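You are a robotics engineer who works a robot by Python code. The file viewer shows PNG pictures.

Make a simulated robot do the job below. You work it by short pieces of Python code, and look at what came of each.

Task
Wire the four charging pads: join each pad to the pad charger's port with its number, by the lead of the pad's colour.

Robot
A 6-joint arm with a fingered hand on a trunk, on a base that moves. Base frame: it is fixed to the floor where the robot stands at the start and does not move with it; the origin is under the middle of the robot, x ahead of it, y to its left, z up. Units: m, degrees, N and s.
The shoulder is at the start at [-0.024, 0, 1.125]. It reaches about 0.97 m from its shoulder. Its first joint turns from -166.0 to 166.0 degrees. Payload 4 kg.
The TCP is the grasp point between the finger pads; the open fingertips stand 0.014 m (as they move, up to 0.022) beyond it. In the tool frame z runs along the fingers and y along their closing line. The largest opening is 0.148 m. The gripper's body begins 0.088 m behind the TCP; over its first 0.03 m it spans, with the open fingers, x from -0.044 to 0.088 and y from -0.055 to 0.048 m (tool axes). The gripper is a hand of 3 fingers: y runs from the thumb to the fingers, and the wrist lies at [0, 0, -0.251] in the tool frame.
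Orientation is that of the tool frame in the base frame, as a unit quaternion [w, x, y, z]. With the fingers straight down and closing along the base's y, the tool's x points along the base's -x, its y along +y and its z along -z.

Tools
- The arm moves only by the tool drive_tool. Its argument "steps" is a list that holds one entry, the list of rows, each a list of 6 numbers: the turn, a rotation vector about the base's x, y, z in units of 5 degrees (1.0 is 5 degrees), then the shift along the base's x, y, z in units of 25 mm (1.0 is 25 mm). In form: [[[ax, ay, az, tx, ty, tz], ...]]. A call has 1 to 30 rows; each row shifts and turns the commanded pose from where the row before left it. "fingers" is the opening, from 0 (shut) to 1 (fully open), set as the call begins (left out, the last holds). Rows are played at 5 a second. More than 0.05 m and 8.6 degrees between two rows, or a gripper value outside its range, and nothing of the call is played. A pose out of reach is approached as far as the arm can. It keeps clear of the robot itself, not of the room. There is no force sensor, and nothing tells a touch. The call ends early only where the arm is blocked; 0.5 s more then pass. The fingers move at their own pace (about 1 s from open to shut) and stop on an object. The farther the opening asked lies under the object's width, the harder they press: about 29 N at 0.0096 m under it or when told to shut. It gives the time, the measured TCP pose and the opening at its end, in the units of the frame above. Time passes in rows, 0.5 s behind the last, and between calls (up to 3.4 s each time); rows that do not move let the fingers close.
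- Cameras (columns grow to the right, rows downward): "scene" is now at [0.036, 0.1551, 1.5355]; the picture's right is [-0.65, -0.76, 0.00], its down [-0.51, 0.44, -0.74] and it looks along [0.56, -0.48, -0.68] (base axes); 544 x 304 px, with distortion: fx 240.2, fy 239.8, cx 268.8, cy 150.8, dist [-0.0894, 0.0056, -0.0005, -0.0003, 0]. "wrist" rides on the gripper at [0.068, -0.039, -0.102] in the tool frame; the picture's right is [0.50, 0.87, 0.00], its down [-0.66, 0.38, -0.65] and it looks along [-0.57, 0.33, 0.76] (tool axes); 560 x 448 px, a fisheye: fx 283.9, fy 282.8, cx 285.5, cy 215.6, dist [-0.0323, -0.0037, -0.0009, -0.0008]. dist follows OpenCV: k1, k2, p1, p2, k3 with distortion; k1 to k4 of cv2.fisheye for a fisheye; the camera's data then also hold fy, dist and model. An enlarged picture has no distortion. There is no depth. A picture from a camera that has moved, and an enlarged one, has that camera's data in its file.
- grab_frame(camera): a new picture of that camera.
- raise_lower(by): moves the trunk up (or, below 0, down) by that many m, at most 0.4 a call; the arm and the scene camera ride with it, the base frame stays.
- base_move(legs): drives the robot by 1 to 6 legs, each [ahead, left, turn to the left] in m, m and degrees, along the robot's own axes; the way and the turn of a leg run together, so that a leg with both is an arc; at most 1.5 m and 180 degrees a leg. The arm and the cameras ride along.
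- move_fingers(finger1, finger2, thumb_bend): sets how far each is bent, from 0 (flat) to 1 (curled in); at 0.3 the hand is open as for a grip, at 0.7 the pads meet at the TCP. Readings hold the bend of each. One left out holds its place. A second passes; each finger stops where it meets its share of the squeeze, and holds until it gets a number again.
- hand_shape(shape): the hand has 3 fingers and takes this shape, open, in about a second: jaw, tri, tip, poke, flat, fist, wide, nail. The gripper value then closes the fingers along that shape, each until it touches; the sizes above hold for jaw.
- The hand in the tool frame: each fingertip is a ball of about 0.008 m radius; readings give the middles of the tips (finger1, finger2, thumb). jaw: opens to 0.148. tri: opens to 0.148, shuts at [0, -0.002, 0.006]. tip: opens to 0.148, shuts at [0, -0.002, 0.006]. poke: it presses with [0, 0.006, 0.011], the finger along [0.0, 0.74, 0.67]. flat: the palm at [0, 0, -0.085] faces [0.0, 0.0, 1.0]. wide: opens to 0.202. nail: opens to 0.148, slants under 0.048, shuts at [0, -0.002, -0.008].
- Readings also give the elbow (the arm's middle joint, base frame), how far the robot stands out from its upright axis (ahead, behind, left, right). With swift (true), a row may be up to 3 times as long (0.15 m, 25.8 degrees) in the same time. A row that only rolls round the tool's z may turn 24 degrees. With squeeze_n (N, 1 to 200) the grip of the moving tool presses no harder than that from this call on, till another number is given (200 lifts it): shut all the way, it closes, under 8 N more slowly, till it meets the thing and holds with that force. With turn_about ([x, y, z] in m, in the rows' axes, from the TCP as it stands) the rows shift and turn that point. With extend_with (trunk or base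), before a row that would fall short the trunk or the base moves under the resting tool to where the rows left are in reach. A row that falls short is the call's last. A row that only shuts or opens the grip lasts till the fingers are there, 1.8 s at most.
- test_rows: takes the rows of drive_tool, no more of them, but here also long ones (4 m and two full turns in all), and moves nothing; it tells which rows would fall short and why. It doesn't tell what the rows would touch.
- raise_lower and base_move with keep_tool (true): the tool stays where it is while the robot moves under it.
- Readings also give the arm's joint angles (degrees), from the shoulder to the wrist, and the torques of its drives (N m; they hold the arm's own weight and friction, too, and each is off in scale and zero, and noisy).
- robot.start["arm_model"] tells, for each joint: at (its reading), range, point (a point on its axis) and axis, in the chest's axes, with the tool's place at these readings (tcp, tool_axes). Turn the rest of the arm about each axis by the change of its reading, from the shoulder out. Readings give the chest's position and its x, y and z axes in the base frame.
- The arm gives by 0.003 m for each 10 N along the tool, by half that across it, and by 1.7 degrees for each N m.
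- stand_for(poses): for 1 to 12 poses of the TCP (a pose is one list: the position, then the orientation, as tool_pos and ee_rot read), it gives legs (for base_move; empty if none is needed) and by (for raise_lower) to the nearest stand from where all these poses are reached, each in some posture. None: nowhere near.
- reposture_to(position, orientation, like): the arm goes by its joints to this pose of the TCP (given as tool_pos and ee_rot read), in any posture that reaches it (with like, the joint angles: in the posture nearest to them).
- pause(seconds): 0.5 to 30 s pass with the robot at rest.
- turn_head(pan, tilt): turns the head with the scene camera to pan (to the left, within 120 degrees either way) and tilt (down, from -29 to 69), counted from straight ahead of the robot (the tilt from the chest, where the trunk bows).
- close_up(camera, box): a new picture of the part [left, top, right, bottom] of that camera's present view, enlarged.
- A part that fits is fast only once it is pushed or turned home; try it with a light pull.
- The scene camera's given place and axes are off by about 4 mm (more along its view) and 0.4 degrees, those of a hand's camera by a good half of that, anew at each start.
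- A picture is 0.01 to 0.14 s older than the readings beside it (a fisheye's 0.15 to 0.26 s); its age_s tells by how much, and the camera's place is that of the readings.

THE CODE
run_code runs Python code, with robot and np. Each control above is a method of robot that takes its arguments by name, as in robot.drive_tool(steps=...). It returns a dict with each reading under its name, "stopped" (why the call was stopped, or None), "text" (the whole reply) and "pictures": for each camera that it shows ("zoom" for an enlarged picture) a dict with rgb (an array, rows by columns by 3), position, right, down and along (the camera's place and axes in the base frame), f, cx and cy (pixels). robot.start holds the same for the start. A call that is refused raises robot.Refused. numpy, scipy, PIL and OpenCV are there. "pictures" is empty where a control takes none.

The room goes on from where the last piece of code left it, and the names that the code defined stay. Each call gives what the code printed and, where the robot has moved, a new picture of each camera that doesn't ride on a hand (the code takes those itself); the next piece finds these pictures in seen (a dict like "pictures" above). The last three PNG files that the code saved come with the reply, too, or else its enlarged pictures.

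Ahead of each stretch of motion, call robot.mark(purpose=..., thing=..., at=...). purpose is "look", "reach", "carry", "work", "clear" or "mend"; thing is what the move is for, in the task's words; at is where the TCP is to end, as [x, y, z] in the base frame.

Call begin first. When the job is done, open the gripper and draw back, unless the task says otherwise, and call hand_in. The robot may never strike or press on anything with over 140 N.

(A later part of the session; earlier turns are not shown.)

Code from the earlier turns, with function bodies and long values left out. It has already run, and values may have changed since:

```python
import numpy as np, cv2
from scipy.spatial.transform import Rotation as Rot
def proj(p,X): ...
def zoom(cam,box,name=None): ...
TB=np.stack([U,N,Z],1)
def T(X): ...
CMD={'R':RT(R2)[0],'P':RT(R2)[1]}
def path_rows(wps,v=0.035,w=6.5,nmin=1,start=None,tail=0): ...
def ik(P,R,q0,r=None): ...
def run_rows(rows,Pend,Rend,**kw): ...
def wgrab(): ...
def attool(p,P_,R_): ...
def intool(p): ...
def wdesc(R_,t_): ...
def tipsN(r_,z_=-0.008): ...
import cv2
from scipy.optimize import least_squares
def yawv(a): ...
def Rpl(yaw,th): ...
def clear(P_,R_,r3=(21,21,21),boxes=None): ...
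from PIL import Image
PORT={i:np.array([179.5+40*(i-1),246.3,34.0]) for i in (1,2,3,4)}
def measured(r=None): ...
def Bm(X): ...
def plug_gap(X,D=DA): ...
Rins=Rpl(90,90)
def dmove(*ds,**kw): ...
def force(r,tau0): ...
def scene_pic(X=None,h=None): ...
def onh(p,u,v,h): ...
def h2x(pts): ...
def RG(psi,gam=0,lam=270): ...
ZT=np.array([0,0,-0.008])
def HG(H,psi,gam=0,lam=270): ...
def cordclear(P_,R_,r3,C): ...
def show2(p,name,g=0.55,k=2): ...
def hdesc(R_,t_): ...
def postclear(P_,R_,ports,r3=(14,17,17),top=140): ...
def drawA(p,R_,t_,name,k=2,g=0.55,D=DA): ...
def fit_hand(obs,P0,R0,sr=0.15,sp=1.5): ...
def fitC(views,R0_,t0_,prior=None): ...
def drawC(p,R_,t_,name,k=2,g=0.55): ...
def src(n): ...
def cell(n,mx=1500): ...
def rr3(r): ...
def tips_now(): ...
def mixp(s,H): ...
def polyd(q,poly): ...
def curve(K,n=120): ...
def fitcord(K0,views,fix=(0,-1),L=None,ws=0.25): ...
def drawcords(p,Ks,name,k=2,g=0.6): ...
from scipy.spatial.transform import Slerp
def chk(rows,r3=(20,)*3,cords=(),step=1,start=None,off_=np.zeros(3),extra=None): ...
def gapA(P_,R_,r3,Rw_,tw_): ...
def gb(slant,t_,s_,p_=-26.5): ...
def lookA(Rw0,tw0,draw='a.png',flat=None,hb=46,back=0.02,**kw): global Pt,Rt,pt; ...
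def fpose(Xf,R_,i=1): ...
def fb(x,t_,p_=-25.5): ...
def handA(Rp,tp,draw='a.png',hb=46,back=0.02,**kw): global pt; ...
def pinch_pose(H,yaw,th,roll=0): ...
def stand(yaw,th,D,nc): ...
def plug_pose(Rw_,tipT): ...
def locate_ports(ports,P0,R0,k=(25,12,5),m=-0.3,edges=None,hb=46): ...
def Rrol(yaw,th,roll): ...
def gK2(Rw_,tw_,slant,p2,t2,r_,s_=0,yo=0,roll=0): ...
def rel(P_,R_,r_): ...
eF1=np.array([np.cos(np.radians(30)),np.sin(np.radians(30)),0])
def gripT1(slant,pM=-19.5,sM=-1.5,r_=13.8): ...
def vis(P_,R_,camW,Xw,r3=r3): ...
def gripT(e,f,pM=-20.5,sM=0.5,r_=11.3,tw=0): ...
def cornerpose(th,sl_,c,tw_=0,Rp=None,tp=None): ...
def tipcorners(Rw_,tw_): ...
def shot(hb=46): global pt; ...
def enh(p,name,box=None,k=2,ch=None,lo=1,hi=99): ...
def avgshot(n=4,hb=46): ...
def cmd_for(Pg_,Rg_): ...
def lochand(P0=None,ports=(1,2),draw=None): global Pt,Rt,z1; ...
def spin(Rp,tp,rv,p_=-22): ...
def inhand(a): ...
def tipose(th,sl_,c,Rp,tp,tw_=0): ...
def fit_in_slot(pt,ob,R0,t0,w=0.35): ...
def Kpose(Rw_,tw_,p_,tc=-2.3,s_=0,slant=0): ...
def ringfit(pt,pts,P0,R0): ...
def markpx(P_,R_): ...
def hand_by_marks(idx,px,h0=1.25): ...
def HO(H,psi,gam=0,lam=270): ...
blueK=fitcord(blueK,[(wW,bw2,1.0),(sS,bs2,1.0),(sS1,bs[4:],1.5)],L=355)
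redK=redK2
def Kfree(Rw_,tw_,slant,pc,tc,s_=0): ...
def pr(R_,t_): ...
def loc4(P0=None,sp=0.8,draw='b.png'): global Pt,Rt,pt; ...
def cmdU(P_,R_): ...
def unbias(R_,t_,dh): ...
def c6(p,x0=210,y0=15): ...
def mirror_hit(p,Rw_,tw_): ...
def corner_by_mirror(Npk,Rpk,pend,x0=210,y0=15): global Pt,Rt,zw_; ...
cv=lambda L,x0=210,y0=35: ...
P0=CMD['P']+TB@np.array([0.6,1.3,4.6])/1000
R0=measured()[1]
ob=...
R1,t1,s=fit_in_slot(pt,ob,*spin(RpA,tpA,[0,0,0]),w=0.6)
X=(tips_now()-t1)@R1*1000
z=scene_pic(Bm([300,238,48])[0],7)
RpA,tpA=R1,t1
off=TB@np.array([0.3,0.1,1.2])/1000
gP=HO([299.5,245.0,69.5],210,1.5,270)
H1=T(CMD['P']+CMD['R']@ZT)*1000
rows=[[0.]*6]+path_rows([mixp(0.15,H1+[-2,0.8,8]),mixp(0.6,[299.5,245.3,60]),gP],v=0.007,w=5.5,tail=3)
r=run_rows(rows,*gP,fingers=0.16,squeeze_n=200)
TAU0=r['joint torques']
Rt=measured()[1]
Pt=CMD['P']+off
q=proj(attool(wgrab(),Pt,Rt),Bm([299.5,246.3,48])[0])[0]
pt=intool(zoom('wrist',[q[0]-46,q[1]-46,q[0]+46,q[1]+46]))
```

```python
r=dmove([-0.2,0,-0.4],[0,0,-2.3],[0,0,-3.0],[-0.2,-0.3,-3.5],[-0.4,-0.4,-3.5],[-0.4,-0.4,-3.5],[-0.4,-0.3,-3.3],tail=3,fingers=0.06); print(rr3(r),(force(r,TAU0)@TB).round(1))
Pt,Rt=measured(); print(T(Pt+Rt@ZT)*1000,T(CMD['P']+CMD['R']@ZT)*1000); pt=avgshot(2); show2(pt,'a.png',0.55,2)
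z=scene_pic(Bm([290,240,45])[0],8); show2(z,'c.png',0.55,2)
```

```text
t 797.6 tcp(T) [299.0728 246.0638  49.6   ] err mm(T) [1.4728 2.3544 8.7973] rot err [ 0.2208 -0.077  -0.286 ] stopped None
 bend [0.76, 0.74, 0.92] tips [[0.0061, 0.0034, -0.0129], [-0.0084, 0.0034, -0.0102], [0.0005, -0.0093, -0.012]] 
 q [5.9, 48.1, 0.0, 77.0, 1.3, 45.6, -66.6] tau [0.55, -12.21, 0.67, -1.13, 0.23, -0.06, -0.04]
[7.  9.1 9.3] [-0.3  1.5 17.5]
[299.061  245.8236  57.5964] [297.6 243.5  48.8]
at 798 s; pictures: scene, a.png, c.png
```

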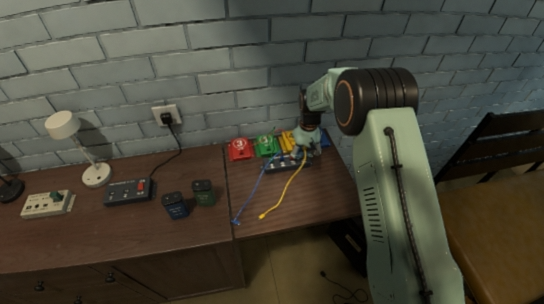

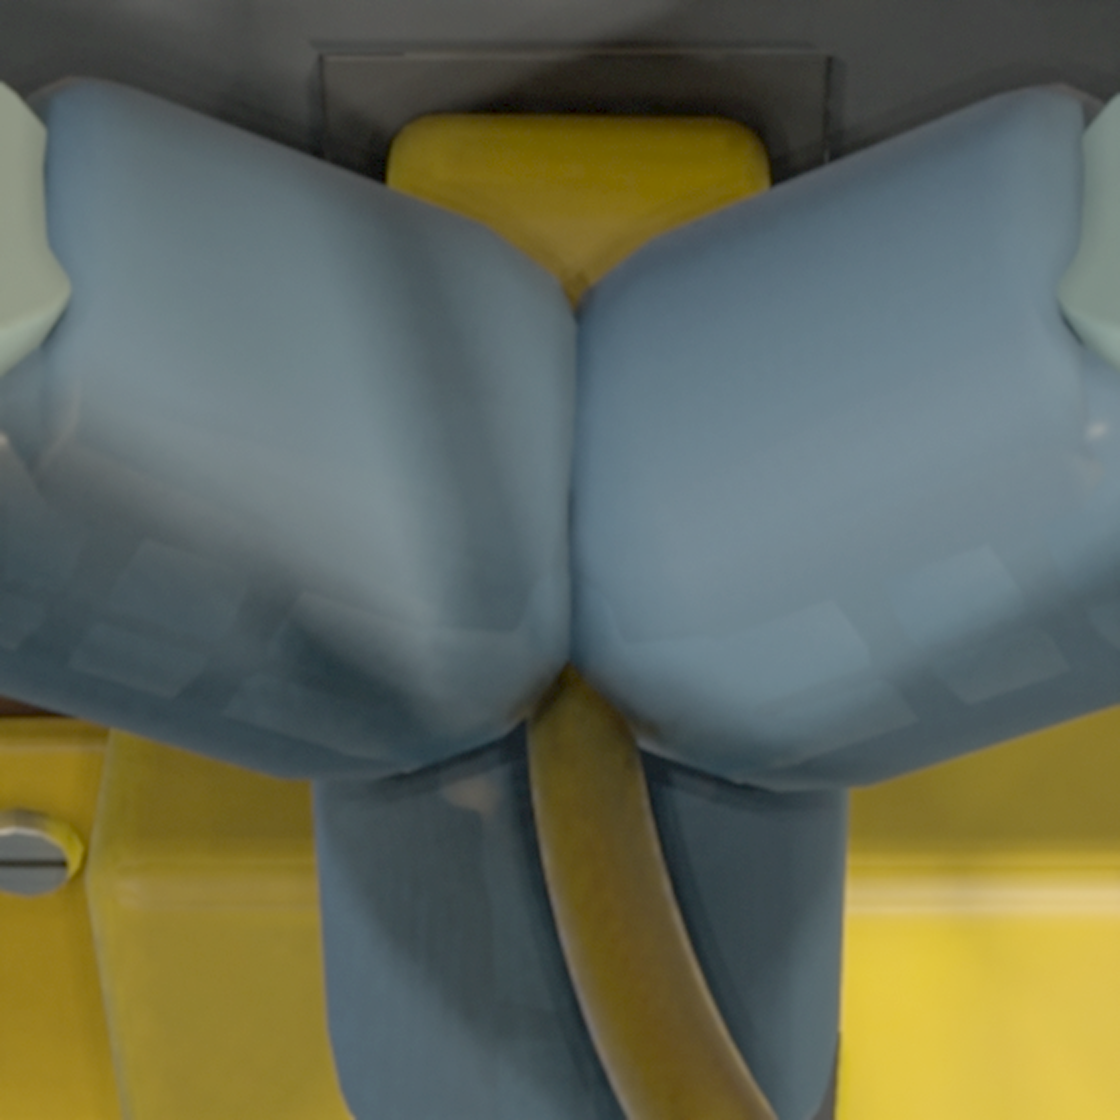

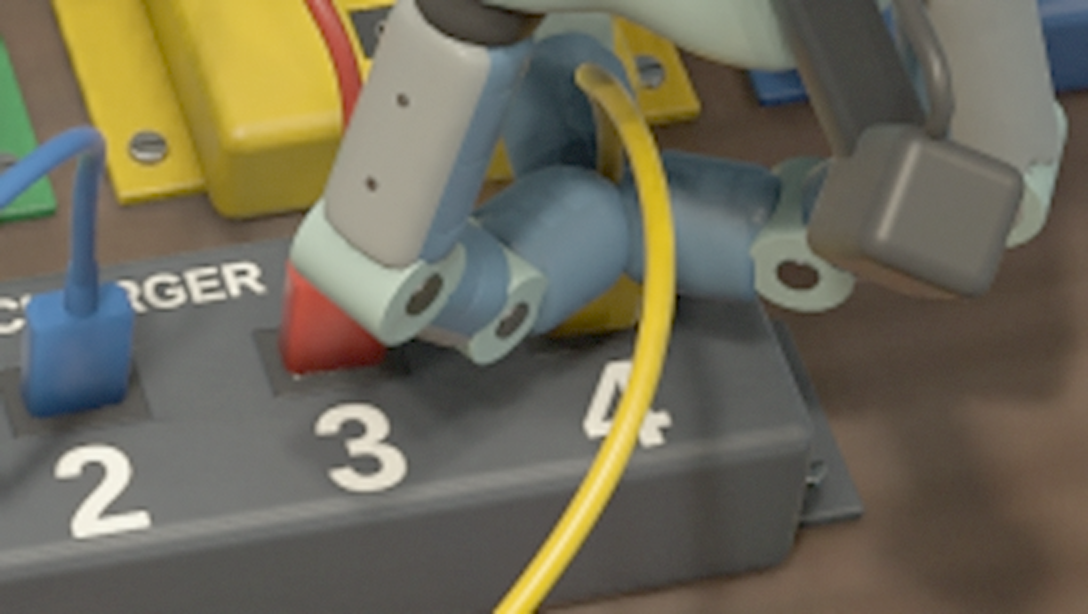

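```python
r=dmove([-0.2,-0.3,-3.0],tail=2); print((force(r,TAU0)@TB).round(1))
robot.mark(purpose='clear',thing="yellow lead's wide plug, home in port 4",at=[float(x) for x in Bm([300,246,110])[0]])
r=dmove([0.9,0.7,5.5],[1.0,0.8,6.0])
r=dmove([0,0,1.5],[0.3,0.3,5],[0.5,0.3,9],[0.5,0,10],[0.5,0,10],[0.3,0,6],tail=3,fingers=0.23); print(rr3(r),(T(CMD['P']+CMD['R']@ZT)*1000).round(1))
Pt,Rt=measured(); wf=wgrab(); show2(wf,'b.png',0.7,2); wW=attool(wf,Pt,Rt); tiles=[]
for i in (4,3,2):
    q=proj(wW,Bm(PORT[i]+np.array([0,-3,3]))[0])[0]; zz=zoom('wrist',[q[0]-30,q[1]-30,q[0]+30,q[1]+30]); tiles.append((255*(zz['rgb']/255.)**0.55).astype(np.uint8))
Image.fromarray(np.hstack(tiles)).save('a.png')
sS=scene_pic(Bm([190,170,50])[0],66); show2(sS,'c.png',0.6,2)
```

```text
t 798.4 tcp(T) [298.9108 245.9097  49.5   ] err mm(T) [ 1.5108  2.5002 11.6973] rot err [ 0.3346 -0.09   -0.2862] stopped None
 bend [0.76, 0.74, 0.92] tips [[0.0061, 0.0034, -0.0129], [-0.0084, 0.0034, -0.0102], [0.0005, -0.0093, -0.012]] 
 q [5.8, 48.2, 0.0, 76.9, 1.2, 45.5, -66.6] tau [-0.06, -8.44, 0.44, 1.24, 0.4, -0.2, -0.11]
[ 0.2  2.5 25.5]
t 799.3 tcp(T) [299.939  245.2829  51.7   ] err mm(T) [0.639  0.3735 2.3973] rot err [ 0.0053  0.0608 -0.1333] stopped None
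 bend [0.75, 0.74, 0.62] tips [[0.0068, 0.0041, -0.0108], [-0.0077, 0.0057, -0.009], [0.0001, -0.0085, -0.0116]] 
 q [6.0, 47.9, 0.0, 76.8, 1.4, 46.1, -66.9] tau [1.82, -21.0, 0.3, -5.33, -0.2, -0.24, -0.12]
t 801.2 tcp(T) [300.8368 245.7665  91.9   ] err mm(T) [-0.5632  0.2571  1.0973] rot err [ 0.0053  0.0608 -0.1333] stopped None
 bend [0.65, 0.65, 0.53] tips [[0.0224, 0.013, -0.0086], [-0.0223, 0.0117, -0.0079], [-0.0002, -0.0242, -0.0084]] 
 q [6.2, 44.3, 0.0, 76.7, 1.4, 50.0, -67.1] tau [2.14, -23.05, 0.66, -6.03, 0.02, -0.24, -0.11]
[25.9 25.2 24.2] [301.4 245.3  98.8]
at 801 s; pictures: scene, b.png, a.png, c.png
```

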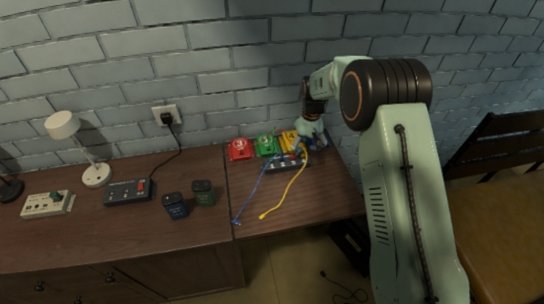

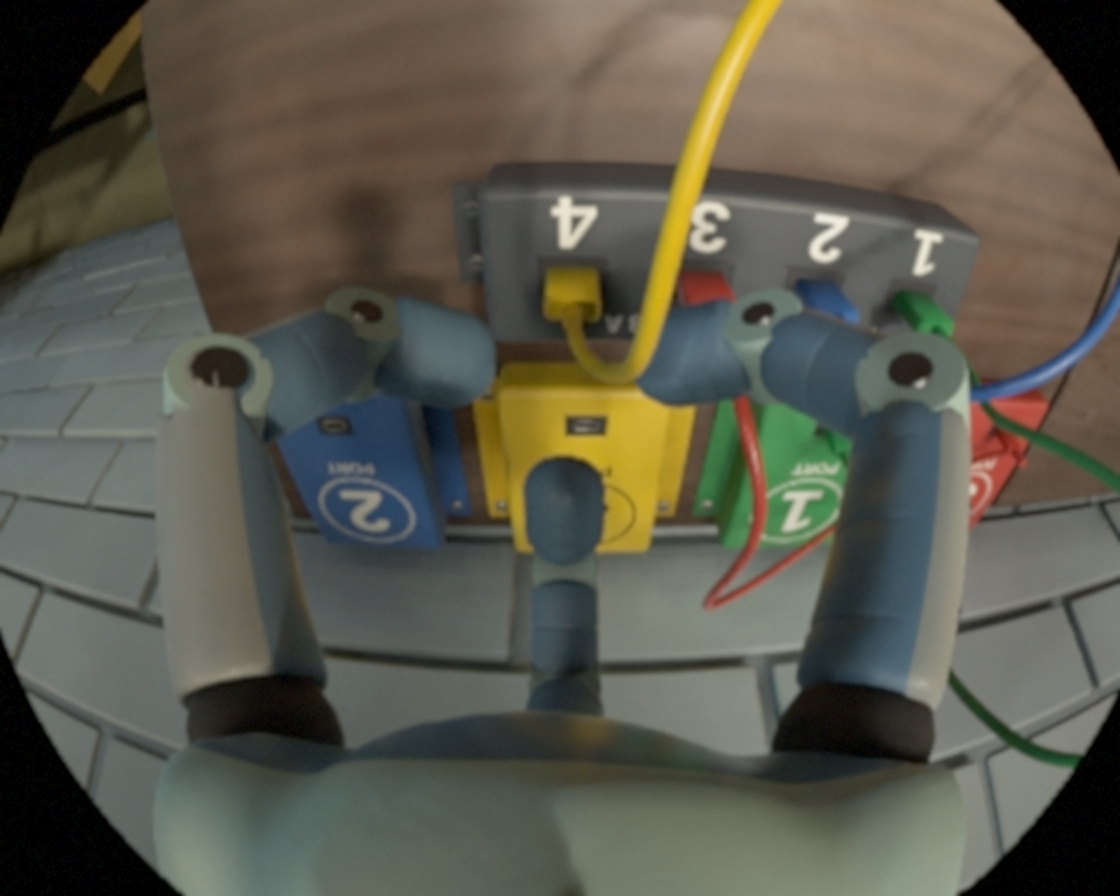

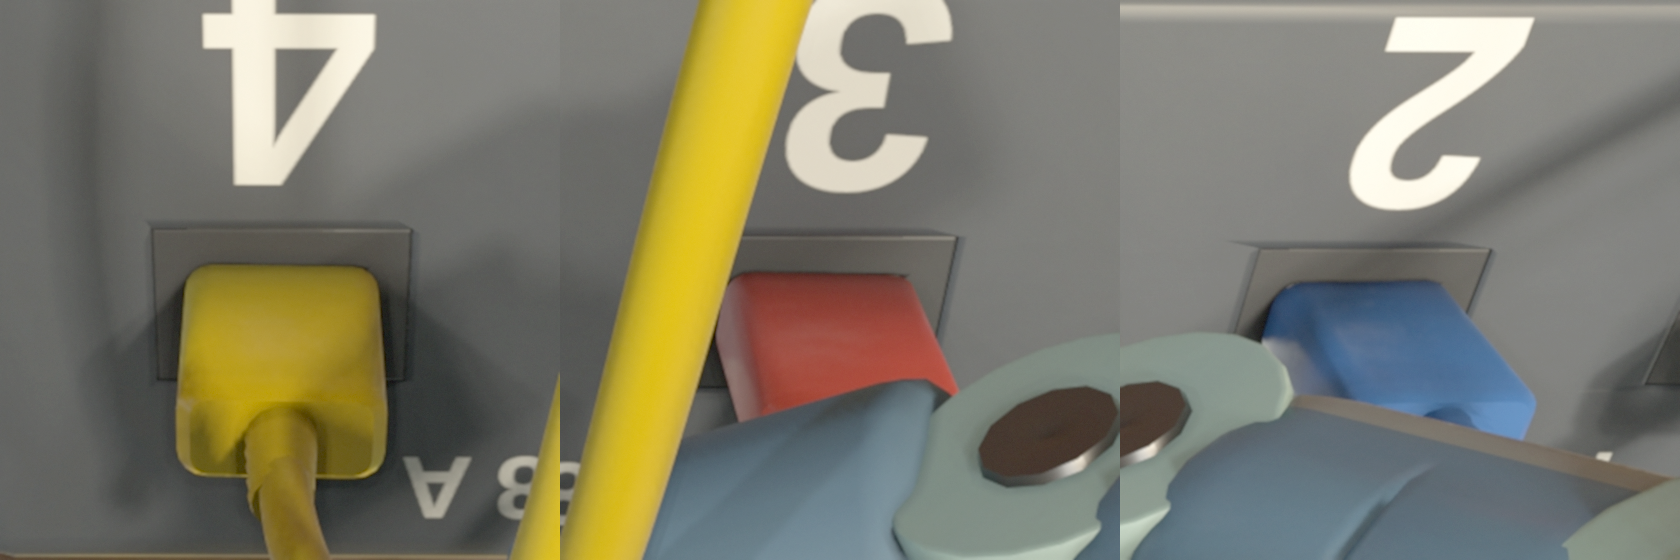

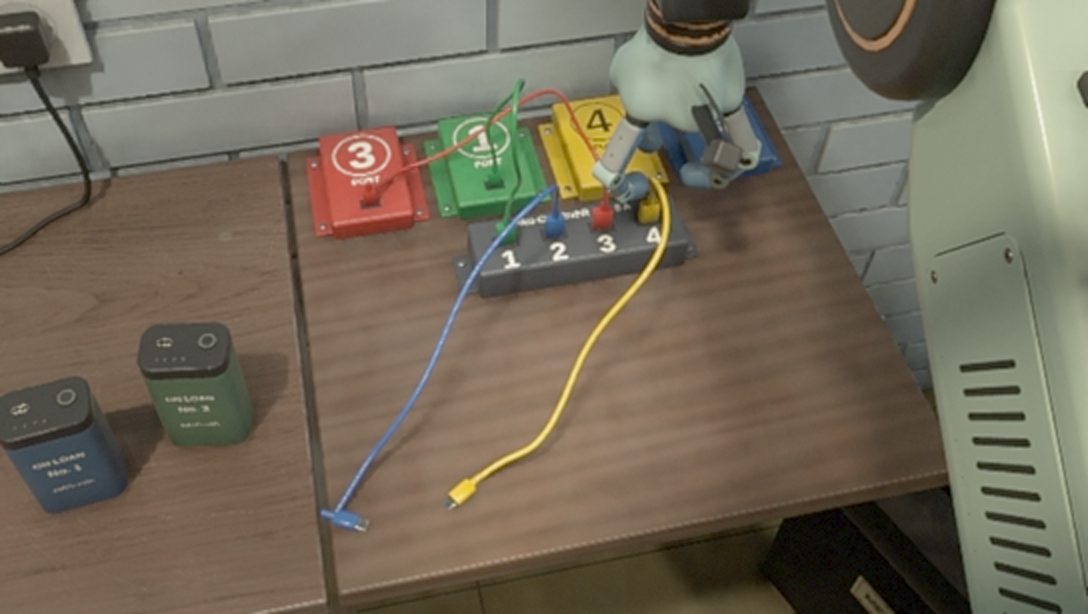

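```python
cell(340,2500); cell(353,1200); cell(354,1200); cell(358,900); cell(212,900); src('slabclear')
for nm in ('R2','R5_','R7_'):
    try: print(nm,wdesc(globals()[nm],globals()['t'+nm[1:]]))
    except Exception as e: print(nm,e)
```

```text
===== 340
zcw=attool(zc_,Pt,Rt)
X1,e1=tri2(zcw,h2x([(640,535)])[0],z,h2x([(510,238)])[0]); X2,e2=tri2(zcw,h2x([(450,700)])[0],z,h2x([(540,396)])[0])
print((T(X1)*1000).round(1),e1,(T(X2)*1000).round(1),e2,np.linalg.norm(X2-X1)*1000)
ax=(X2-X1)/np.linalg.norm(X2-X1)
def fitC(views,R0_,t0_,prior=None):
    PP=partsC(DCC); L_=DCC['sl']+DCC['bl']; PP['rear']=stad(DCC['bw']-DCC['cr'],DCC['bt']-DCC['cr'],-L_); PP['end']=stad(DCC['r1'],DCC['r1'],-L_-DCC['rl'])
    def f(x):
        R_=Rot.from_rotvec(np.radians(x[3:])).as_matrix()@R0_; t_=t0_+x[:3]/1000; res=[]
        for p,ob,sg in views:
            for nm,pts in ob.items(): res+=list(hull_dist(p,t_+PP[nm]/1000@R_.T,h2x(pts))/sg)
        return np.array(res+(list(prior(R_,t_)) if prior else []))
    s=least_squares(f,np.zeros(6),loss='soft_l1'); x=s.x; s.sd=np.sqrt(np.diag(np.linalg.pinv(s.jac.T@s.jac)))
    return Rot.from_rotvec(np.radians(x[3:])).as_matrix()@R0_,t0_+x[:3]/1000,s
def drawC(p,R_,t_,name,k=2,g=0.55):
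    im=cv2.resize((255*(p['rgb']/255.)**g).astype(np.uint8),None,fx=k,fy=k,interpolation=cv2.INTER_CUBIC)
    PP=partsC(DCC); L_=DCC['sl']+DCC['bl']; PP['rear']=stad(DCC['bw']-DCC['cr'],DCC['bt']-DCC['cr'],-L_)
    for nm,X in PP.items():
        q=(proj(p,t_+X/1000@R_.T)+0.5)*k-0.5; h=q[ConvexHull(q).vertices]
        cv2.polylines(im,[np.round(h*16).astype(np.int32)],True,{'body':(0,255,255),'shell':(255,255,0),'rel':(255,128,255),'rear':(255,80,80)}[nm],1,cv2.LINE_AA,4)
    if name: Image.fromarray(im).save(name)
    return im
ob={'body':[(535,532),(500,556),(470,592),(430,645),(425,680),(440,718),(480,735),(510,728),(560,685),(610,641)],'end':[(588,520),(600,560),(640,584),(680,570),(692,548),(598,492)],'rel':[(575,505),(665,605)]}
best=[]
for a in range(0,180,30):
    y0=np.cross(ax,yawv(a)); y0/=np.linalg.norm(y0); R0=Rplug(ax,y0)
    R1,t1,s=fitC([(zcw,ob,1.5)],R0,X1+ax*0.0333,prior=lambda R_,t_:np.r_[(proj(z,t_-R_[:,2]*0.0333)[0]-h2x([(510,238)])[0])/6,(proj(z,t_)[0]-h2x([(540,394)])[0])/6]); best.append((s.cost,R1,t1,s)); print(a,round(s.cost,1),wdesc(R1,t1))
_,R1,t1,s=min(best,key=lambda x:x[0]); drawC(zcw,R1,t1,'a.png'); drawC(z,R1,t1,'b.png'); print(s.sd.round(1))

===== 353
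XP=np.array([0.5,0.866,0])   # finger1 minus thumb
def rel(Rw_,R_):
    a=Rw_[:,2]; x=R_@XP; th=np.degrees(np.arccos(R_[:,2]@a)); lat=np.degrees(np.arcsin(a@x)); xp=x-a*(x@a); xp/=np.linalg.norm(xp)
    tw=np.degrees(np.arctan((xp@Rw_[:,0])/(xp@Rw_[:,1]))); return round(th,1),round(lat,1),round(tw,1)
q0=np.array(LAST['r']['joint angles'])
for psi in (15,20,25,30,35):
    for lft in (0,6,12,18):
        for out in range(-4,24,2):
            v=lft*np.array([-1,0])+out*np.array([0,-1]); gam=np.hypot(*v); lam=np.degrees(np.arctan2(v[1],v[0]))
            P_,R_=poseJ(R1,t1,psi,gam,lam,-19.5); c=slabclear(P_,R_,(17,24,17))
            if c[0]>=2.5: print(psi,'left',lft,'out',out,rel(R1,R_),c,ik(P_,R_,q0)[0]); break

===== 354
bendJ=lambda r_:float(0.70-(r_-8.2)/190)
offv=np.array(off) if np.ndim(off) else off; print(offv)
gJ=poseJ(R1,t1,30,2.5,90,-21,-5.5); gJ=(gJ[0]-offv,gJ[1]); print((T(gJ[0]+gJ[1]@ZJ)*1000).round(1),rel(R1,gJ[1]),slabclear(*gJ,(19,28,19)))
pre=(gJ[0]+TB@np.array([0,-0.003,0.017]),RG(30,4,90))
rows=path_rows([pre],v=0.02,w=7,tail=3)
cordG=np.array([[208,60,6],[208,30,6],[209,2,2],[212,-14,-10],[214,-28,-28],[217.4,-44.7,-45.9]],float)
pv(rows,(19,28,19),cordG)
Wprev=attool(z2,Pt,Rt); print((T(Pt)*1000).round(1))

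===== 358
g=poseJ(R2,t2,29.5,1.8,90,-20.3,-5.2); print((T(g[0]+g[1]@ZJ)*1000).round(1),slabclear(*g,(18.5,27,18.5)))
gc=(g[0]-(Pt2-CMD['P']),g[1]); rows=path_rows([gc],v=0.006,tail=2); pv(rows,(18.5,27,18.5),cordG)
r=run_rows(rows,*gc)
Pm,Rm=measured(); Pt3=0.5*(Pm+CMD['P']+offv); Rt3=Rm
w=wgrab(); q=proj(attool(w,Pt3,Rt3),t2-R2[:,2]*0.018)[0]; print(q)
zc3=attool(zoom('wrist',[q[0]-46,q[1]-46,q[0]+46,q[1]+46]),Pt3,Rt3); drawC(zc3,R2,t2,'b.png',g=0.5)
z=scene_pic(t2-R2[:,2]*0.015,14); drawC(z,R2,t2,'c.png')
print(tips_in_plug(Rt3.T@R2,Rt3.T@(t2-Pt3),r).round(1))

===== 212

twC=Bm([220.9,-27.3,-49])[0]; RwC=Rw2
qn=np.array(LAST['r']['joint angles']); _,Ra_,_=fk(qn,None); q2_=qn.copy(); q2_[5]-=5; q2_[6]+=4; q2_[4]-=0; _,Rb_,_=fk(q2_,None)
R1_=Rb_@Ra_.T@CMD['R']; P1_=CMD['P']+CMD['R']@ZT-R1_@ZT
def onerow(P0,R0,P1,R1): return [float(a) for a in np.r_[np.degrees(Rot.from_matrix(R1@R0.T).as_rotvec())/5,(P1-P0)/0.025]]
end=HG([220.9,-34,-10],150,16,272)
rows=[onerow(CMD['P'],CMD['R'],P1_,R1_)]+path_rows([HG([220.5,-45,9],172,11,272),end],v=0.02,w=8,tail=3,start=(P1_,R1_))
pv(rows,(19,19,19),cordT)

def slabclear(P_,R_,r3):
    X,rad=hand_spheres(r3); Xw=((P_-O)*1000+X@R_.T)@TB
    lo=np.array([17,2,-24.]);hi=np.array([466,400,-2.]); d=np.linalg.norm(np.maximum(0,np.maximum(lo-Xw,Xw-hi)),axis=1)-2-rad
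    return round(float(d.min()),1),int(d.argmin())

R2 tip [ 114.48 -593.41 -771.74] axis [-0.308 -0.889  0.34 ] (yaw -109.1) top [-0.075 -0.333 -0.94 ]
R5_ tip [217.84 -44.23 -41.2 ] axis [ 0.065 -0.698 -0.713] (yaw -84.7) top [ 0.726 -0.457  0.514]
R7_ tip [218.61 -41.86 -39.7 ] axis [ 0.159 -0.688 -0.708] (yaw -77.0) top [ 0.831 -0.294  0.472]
at 801 s; pictures: none, as the robot has not moved
```

```python
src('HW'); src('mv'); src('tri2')
zs=scene_pic(Bm([130,75,8])[0],26); show2(zs,'c.png',0.6,2)
w=wgrab(); print(proj(attool(w,Pt,Rt),Bm([[85,50,3],[150,90,10],[220,140,60]])))
```

```text
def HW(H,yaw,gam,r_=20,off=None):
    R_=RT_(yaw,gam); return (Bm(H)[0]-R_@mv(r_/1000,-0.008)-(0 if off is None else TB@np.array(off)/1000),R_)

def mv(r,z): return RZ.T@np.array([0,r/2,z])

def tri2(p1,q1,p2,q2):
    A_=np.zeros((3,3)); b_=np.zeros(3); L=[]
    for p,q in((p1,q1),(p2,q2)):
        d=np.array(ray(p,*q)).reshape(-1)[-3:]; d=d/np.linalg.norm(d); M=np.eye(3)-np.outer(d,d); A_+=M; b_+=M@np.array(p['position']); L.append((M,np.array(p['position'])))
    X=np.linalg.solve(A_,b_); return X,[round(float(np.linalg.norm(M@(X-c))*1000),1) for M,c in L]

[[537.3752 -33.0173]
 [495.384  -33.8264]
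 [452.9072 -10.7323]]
at 801 s; pictures: c.png
```

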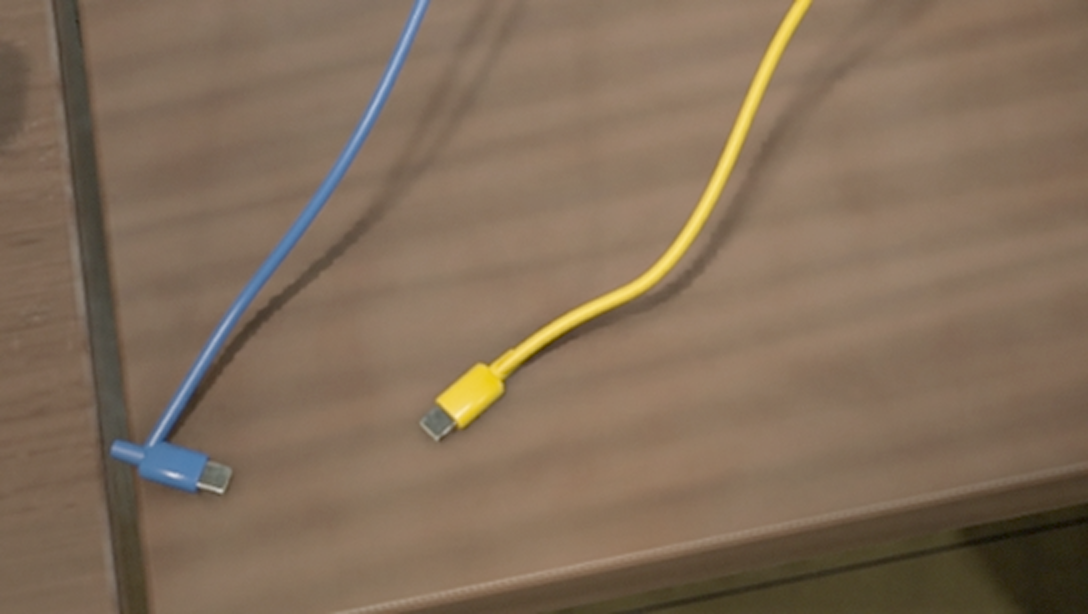

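```python
t=[]
for X in ([100,55,3],[185.6,318.7,45],[79,318.5,40]):
    z=scene_pic(Bm(X)[0],5); t.append(cv2.resize((255*(z['rgb']/255.)**0.7).astype(np.uint8),None,fx=1.6,fy=1.6,interpolation=cv2.INTER_CUBIC)[:,180:690])
Image.fromarray(np.hstack(t)).save('a.png')
```

```text
at 801 s; pictures: a.png
```

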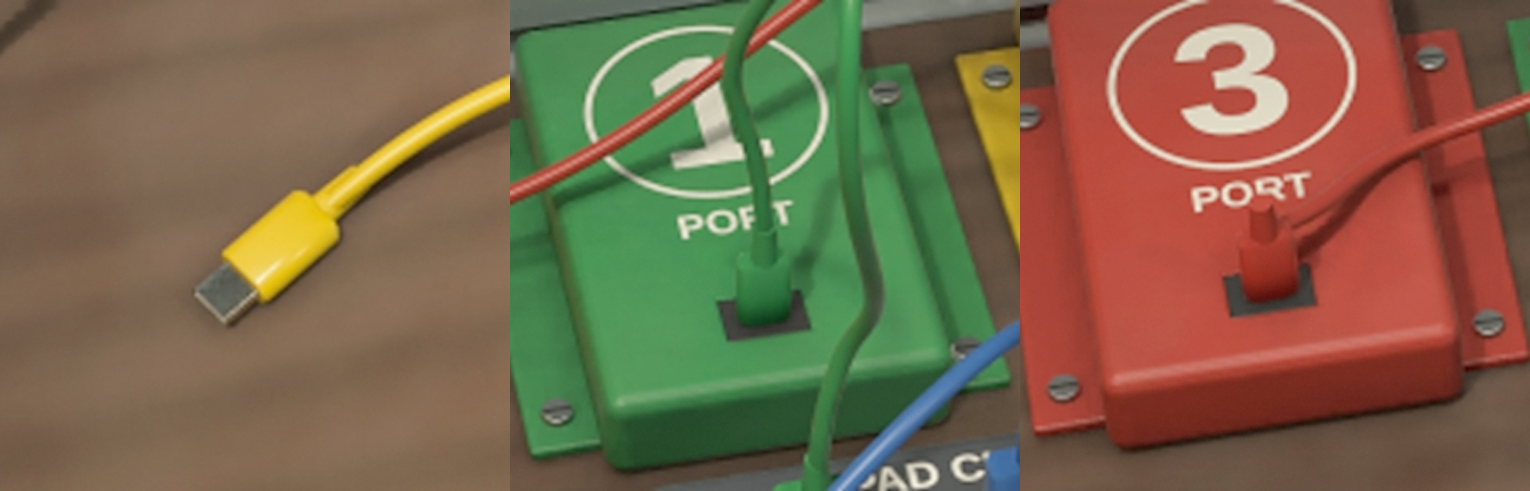

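```python
bs3=[(152,440),(190,383),(230,322),(280,253),(330,188),(370,118),(400,58),(422,3)]
bsh=[(200,395),(232,348),(280,295),(330,258),(375,213),(410,168),(455,90),(495,15)]
ys3=[(505,366),(540,340),(580,315),(620,298),(648,281),(680,245),(710,197),(738,135),(765,68),(800,5)]
ysh=[(560,340),(600,320),(640,307),(680,287),(710,250),(740,195),(770,140),(820,85),(870,35)]
Sb=np.array([T(onh(zs,*q,0))*1000 for q in h2x(bsh)]); Sy=np.array([T(onh(zs,*q,0))*1000 for q in h2x(ysh)])
Cb=curve(blueK,200)
def shad(C,l): return C[:,:2]+C[:,2:3]*l
def pd2(Pq,C2): return polyd(Pq,C2)
for l0 in ([0.3,-0.2],[0.5,0],[0.2,0.3]):
    s=least_squares(lambda l:np.r_[pd2(Sb[:,:2],shad(Cb,l)),(l-l0)/1.0],l0); print(s.x.round(2),s.fun.round(1))
yw=[(572,318),(580,350),(600,372),(625,375),(645,355),(660,290),(680,220),(700,150),(730,70),(765,5)]
ysS=[(650,197),(658,182),(665,205),(665,235),(650,272),(615,312),(590,345),(570,385),(552,425),(530,448),(500,462),(478,480)]
eY=T(onh(zs,*h2x([(494,374)])[0],3))*1000; tipY=T(onh(zs,*h2x([(428,433)])[0],3))*1000; print(eY,tipY,np.degrees(np.arctan2(*(tipY-eY)[[1,0]])))
K0=np.array([[299.5,246.3,64],[296,238,98],[288,212,112],[272,185,100],[250,160,80],[222,140,60],[197,120,42],[178,95,27],[160,72,14],[130,62,7],eY],float)
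def fitcord_sh(K0,views,Sh,l,L=None):
    K0=np.array(K0,float)
    def mk(x): K=K0.copy(); K[1:-1]=x.reshape(-1,3); return K
    def f(x):
        K=mk(x); C=curve(K); res=[]
        for p,pts,sg in views: res+=list(polyd(h2x(pts),proj(p,Bm(C)))/sg)
        res+=list(polyd(Sh[:,:2],shad(C,l))/1.5)
        seg=np.linalg.norm(np.diff(K,axis=0),axis=1); res+=list((seg-seg.mean())/3); res+=list(np.diff(K,2,axis=0).ravel()*0.25/4)
        return np.array(res)
    s=least_squares(f,K0[1:-1].ravel(),loss='soft_l1'); K=mk(s.x); print('len',np.linalg.norm(np.diff(curve(K),axis=0),axis=1).sum().round(0),round(s.cost,1)); return K
yelK=fitcord_sh(K0,[(wW,yw,1.0),(sS,ysS,1.0),(zs,ys3,1.0)],Sy,s.x); print(yelK.round(0))
```

```text
[0.35 0.42] [0.1 2.2 2.6 0.8 1.7 1.1 0.8 0.2 0.  0.6]
[0.35 0.42] [ 0.1  2.2  2.6  0.8  1.7  1.1  0.8  0.2 -0.2  0.4]
[0.35 0.42] [0.1 2.2 2.6 0.8 1.7 1.1 0.8 0.2 0.1 0.1]
[111.8756  58.1      3.    ] [90.392  44.5868  3.    ] -147.82993709790577
len 367.0 19.6
[[300. 246.  64.]
 [292. 237.  98.]
 [287. 209. 120.]
 [282. 174. 122.]
 [263. 141. 119.]
 [236. 118. 109.]
 [207. 102.  91.]
 [190.  90.  61.]
 [167.  66.  41.]
 [141.  60.  25.]
 [112.  58.   3.]]
at 801 s; pictures: none, as the robot has not moved
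```

```python
yelK0=yelK.copy(); yelK=fitcord(K0*0.5+yelK*0.5,[(wW,yw,1.0),(sS,ysS,1.0),(zs,ys3,1.0)],L=355); print(yelK.round(0))
W=[HO([303,246,128],210,1.5),HO([298,228,148],210,2),HO([245,150,152],212,3,30),HO([185,95,120],212,8,32),HO([160,72,85],210,12,30)]
rows=path_rows(W,v=0.022,w=7,tail=3)
chk(rows,(22,)*3,[redK,blueK,yelK,yelK0],1,off_=off)
```

```text
len 359.0 cost 14.9
[[300. 246.  64.]
 [293. 238.  97.]
 [288. 213. 119.]
 [283. 179. 122.]
 [266. 146. 114.]
 [241. 126.  99.]
 [212. 110.  83.]
 [190.  88.  64.]
 [167.  65.  43.]
 [142.  62.  21.]
 [112.  58.   3.]]
[302. 246. 108.] {'table': 99.6} [(24.5, 1), (37.1, 12), (-1.6, 0), (-2.2, 0)] [  6.  43.   0.  77.   1.  51. -67.] 
[302. 243. 126.] {'table': 116.9} [(36.6, 0), (45.9, 5), (5.6, 0), (6.2, 0)] [  6.  41.   0.  78.   1.  52. -67.] 
[298. 232. 141.] {'table': 132.4} [(51.8, 0), (51.8, 5), (14.3, 0), (15.1, 0)] [  6.  38.   0.  80.   1.  52. -67.] 
[290. 216. 148.] {'table': 139.2} [(55.1, 19), (53.9, 5), (20.3, 0), (20.6, 0)] [  6.  36.   0.  85.   2.  51. -67.] 
[278. 199. 149.] {'table': 140.4} [(55.0, 24), (55.3, 5), (18.8, 38), (18.7, 38)] [  5.  34.   0.  88.   2.  50. -67.] 
[266. 182. 150.] {'table': 141.3} [(59.3, 24), (59.3, 24), (18.6, 38), (17.4, 38)] [  4.  32.   0.  92.   3.  49. -67.] 
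[255. 164. 151.] {'table': 142.1} [(68.5, 24), (52.2, 24), (22.0, 38), (19.0, 38)] [  3.  30.   0.  96.   3.  48. -67.] 
[242. 148. 149.] {'table': 139.9} [(78.4, 24), (46.7, 24), (25.1, 38), (19.1, 38)] [  2.  28.   0.  99.   4.  47. -67.] 
[228. 134. 143.] {'table': 133.4} [(87.5, 24), (41.9, 24), (26.6, 38), (17.2, 38)] [  1.  28.   0. 102.   5.  46. -67.] 
[213. 121. 135.] {'table': 125.4} [(97.8, 31), (40.8, 24), (28.8, 38), (16.1, 38)] [ -0.  27.   0. 104.   7.  44. -67.] 
[199. 108. 127.] {'table': 117.5} [(107.2, 31), (40.9, 31), (30.9, 38), (16.9, 38)] [ -1.  27.   0. 106.   8.  43. -67.] 
[185.  95. 118.] {'table': 107.6} [(116.8, 31), (40.4, 31), (31.3, 38), (19.2, 38)] [ -2.  27.   0. 109.  10.  41. -68.] 
[174.  85. 104.] {'table': 93.9} [(124.2, 31), (40.0, 31), (28.1, 38), (22.6, 38)] [ -3.  28.   0. 110.  13.  39. -69.] 
[164.  76.  91.] {'table': 80.3} [(131.1, 31), (40.9, 31), (23.4, 38), (26.0, 19)] [ -4.  29.   0. 112.  16.  38. -70.] 
[160.  72.  85.] {'table': 74.1} [(134.7, 31), (41.7, 31), (21.1, 38), (26.4, 38)] [ -4.  30.   0. 112.  17.  37. -71.] 
rows 18 bad 0
at 801 s; pictures: none, as the robot has not moved
```

```python
W[0]=HO([298,248,128],210,1.5); W[1]=HO([294,230,148],210,2)
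rows=path_rows(W,v=0.022,w=7,tail=3)
robot.mark(purpose='reach',thing='small plug of the yellow lead, by its cord',at=[float(x) for x in HG([150,64,30],210,15,30)[0]])
r=run_rows(rows,*W[-1],fingers=0.16); TAU0=r['joint torques']
Pm,Rt=measured(); Pt=0.5*(Pm+CMD['P']+TB@np.array([0.3,0.8,0.5])/1000); wW=attool(wgrab(),Pt,Rt); drawcords(wW,[yelK,blueK],'a.png',g=0.7)
zs=scene_pic(Bm([150,95,20])[0],36); show2(zs,'c.png',0.6,2)
```

```text
t 804.9 tcp(T) [158.9526  72.3041  76.9   ] err mm(T) [0.6931 1.2358 0.9252] rot err [ 0.1165 -0.1353 -0.0512] stopped None
 bend [0.69, 0.69, 0.57] tips [[0.0173, 0.0107, -0.0075], [-0.0164, 0.0105, -0.0086], [-0.0006, -0.0198, -0.0082]] 
 q [-4.1, 30.0, 0.0, 111.8, 16.9, 37.0, -70.0] tau [1.56, -18.35, 0.22, -4.25, 0.09, -0.03, -0.12]
at 805 s; pictures: scene, a.png, c.png
```

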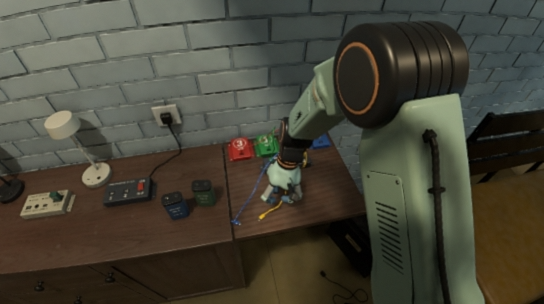

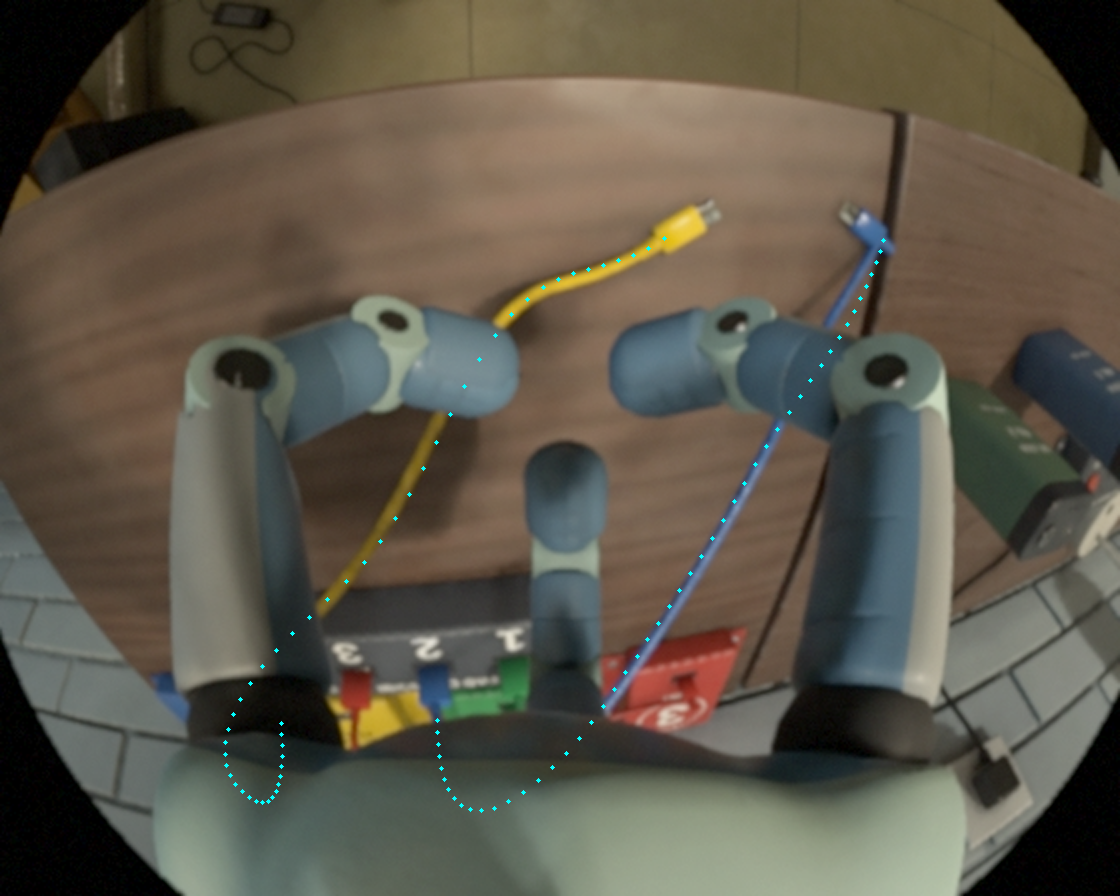

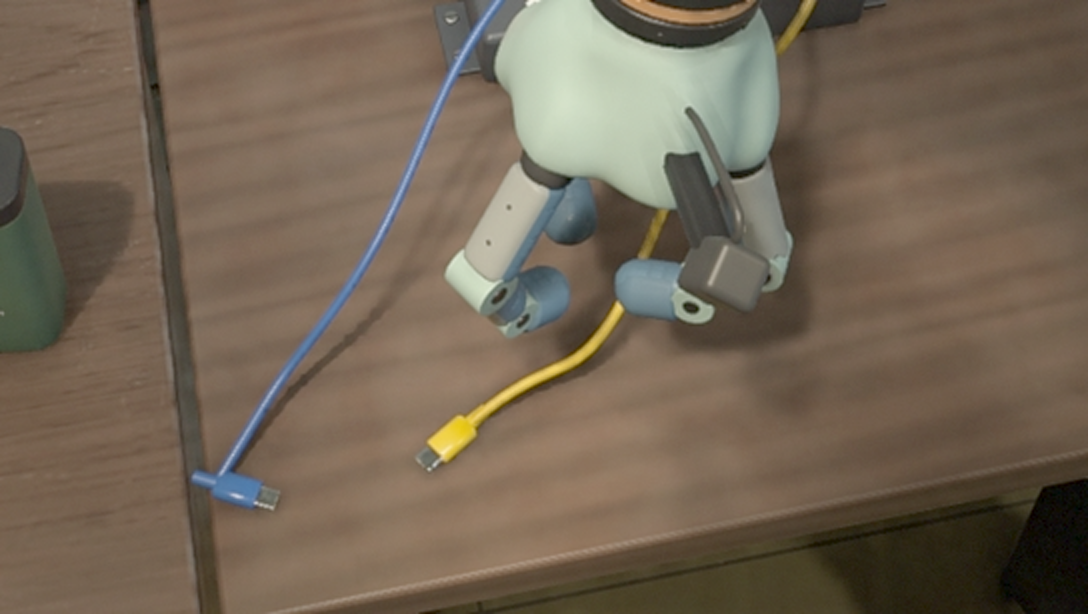

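```python
zc=attool(zoom('wrist',[245,85,375,175]),Pt,Rt); show2(zc,'a.png',0.7,2); print(zc['rgb'].shape,T(wW['position'])*1000,T(zs['position'])*1000)
```

```text
(560, 560, 3) [176.4665   6.0376 184.779 ] [  49.7718 -304.1395  728.1   ]
at 805 s; pictures: a.png
```

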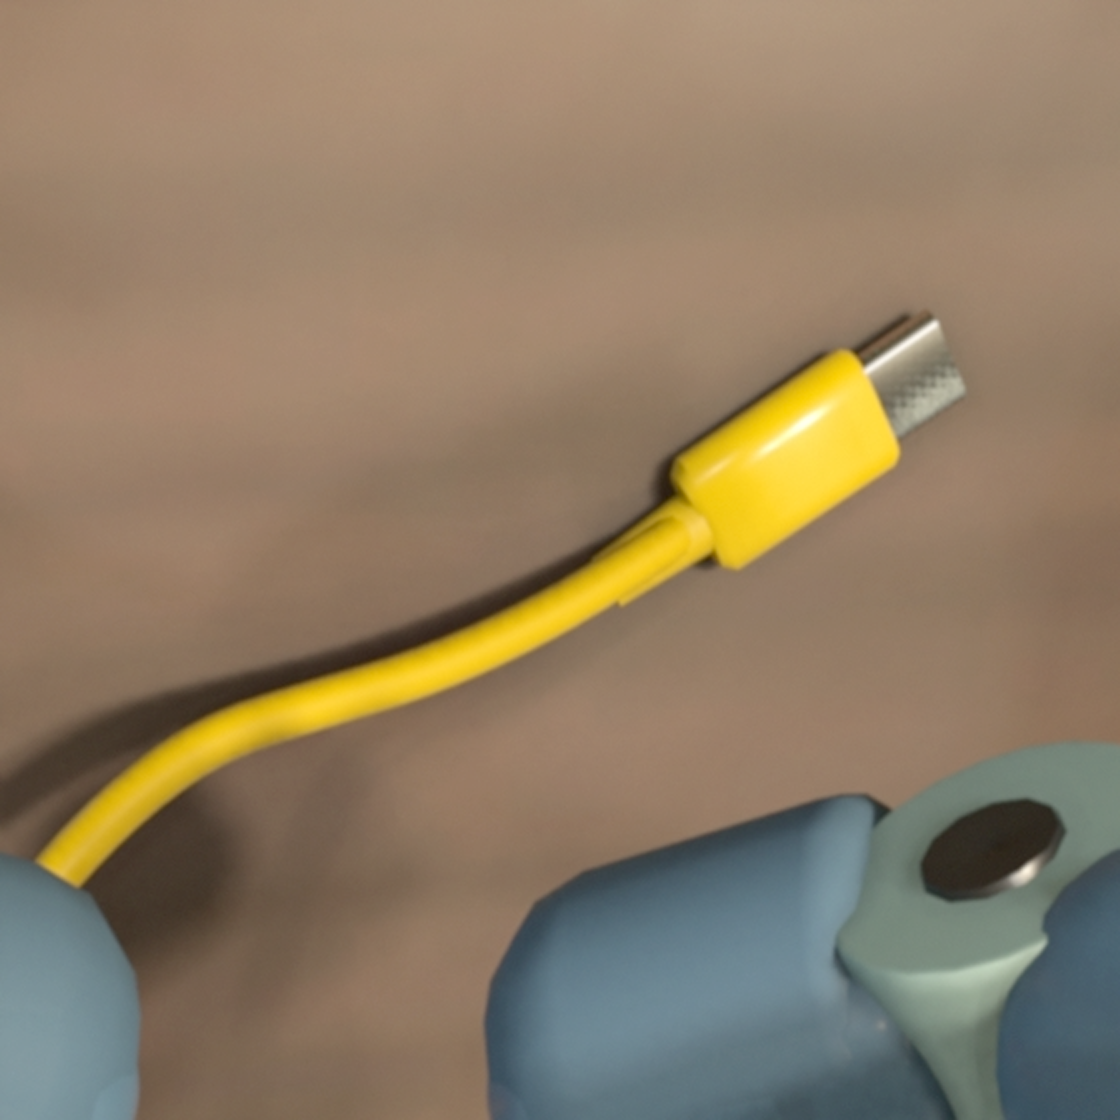

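```python
ob={'body':[(672,478),(680,457),(760,400),(830,352),(852,351),(875,400),(899,450),(893,468),(820,520),(740,568),(722,562)],'shell':[(870,342),(918,311),(936,316),(950,355),(966,394),(910,431)]}
flatp=lambda R_,t_:[(T(t_)[2]*1000-3.05)/0.4,np.degrees(R_[2,2])/1.0,np.degrees(R_[2,0])/1.0]
RwC,twC,s=fitC([(zc,ob,1.5)],Rpl(212,0),Bm([90.4,44.6,3.05])[0],prior=flatp); print(wdesc(RwC,twC),s.sd.round(2),round(s.cost,1)); drawC(zc,RwC,twC,'a.png',g=0.7)
yw2=[(655,250),(620,265),(580,278),(545,290),(520,303),(500,323),(440,415),(420,455),(400,500),(365,555),(325,605)]
bw3=[(878,250),(860,280),(835,320),(780,425),(740,500),(700,570),(660,635),(610,705)]
yelK[-1]=T(twC-RwC[:,2]*0.0245)*1000
yelK=fitcord(yelK,[(wW,yw2,1.0),(sS,ysS,1.0),(zs,[(480,413),(520,388),(560,369),(585,355),(615,315),(645,250),(660,218),(785,42),(808,5)],1.0)],L=355); print(yelK.round(0))
def HF(H,d,gam,r_=14.5,roll=0):
    """thumb and finger 2 pinch at H; finger 1 stands ahead in direction d; gam leans the wrist back"""
    R_=RG(d,gam,d+180); R_=Rot.from_rotvec(yawv(d)*np.radians(roll)).as_matrix()@R_; return Bm(H)[0]-R_@(ZT-eF1*r_/2000),R_
yawC=np.degrees(np.arctan2(*(RwC[:,2]@TB)[[1,0]]))%360; H=T(twC-RwC[:,2]*0.016)*1000; H[2]=8.3; print(yawC,H)
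for gam in (10,14,18):
    P_,R_=HF(H,yawC,gam); print(gam,clear(P_,R_,(18.6,)*3),[cordclear(P_,R_,(18.6,)*3,curve(K)) for K in (blueK,yelK)],(((P_+tipsN(0.0186)@R_.T)-twC)@RwC*1000).round(1).tolist(),(((P_+tipsN(0.0118)@R_.T)-twC)@RwC*1000).round(1).tolist()[0],ik(P_,R_,np.array(r['joint angles']))[0])
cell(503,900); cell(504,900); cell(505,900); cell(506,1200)
```

```text
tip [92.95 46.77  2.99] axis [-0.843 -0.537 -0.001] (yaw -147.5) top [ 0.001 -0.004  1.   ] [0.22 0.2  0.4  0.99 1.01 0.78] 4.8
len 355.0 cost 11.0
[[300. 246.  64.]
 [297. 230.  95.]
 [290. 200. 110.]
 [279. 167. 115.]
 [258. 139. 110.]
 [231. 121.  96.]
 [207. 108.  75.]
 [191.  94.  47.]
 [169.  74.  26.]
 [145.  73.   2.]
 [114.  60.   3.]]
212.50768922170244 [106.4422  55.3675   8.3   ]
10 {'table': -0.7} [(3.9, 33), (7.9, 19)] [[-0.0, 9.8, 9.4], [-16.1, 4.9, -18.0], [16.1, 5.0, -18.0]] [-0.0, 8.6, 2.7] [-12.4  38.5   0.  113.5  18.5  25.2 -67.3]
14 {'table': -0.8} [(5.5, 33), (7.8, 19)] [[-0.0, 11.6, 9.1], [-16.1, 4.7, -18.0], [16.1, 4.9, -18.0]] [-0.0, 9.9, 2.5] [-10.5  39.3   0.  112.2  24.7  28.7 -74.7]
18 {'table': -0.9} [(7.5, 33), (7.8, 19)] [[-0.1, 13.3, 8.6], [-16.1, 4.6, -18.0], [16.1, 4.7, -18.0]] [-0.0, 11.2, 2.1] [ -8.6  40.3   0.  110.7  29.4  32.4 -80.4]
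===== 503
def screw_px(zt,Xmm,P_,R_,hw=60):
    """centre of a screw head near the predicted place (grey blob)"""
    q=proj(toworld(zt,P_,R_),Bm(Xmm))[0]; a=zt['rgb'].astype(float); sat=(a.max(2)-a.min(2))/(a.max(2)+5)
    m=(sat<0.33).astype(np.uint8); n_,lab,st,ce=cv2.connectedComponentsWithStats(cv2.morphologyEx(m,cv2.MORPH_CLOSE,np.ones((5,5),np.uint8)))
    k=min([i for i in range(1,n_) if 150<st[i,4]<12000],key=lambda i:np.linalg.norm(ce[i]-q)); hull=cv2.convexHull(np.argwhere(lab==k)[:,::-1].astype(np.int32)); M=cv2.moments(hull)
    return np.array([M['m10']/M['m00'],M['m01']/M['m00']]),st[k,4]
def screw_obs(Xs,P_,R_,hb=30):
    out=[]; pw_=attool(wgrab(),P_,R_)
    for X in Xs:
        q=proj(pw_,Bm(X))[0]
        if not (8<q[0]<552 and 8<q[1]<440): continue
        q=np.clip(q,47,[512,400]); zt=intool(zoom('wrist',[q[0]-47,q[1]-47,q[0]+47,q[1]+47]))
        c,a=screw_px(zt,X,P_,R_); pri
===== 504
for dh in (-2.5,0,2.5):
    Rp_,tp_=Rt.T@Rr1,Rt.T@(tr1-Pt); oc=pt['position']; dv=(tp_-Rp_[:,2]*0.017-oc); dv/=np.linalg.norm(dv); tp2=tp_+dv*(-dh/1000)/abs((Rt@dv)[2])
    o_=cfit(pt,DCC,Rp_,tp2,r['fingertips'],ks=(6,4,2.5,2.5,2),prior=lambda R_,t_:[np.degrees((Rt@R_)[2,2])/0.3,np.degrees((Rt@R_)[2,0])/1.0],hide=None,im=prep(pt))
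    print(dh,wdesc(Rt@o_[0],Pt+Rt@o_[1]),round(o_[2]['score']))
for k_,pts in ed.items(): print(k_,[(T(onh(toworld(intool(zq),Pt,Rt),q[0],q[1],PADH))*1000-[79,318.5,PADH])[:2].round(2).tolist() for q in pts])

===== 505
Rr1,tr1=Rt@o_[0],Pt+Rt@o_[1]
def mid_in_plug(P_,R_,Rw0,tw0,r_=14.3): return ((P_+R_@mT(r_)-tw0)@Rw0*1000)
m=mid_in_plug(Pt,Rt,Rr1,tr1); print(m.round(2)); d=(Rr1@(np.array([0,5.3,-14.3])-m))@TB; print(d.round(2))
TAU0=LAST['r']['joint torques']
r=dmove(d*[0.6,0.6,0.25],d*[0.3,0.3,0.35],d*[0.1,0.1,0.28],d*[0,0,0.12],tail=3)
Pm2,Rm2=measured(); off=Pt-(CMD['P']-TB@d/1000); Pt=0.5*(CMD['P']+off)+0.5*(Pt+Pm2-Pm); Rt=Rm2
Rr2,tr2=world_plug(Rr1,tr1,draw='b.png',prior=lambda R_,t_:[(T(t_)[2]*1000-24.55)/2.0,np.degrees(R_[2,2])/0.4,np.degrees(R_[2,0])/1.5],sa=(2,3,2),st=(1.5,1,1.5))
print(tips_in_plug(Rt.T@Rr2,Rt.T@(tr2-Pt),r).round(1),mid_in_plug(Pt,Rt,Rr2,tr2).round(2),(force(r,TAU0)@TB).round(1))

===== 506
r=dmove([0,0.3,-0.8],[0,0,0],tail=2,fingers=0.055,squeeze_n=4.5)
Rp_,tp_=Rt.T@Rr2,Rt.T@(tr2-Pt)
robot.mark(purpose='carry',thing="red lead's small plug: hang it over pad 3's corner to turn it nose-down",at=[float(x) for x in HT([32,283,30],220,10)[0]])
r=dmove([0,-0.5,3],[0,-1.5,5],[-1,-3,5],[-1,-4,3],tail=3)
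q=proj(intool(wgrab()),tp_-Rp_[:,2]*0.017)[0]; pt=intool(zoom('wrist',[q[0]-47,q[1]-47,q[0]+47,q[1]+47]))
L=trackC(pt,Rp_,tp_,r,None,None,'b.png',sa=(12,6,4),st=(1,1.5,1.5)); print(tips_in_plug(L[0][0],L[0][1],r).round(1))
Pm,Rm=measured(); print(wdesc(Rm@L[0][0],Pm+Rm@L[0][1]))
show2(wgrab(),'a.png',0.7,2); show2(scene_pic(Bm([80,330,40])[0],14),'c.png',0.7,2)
at 805 s; pictures: a.png
```

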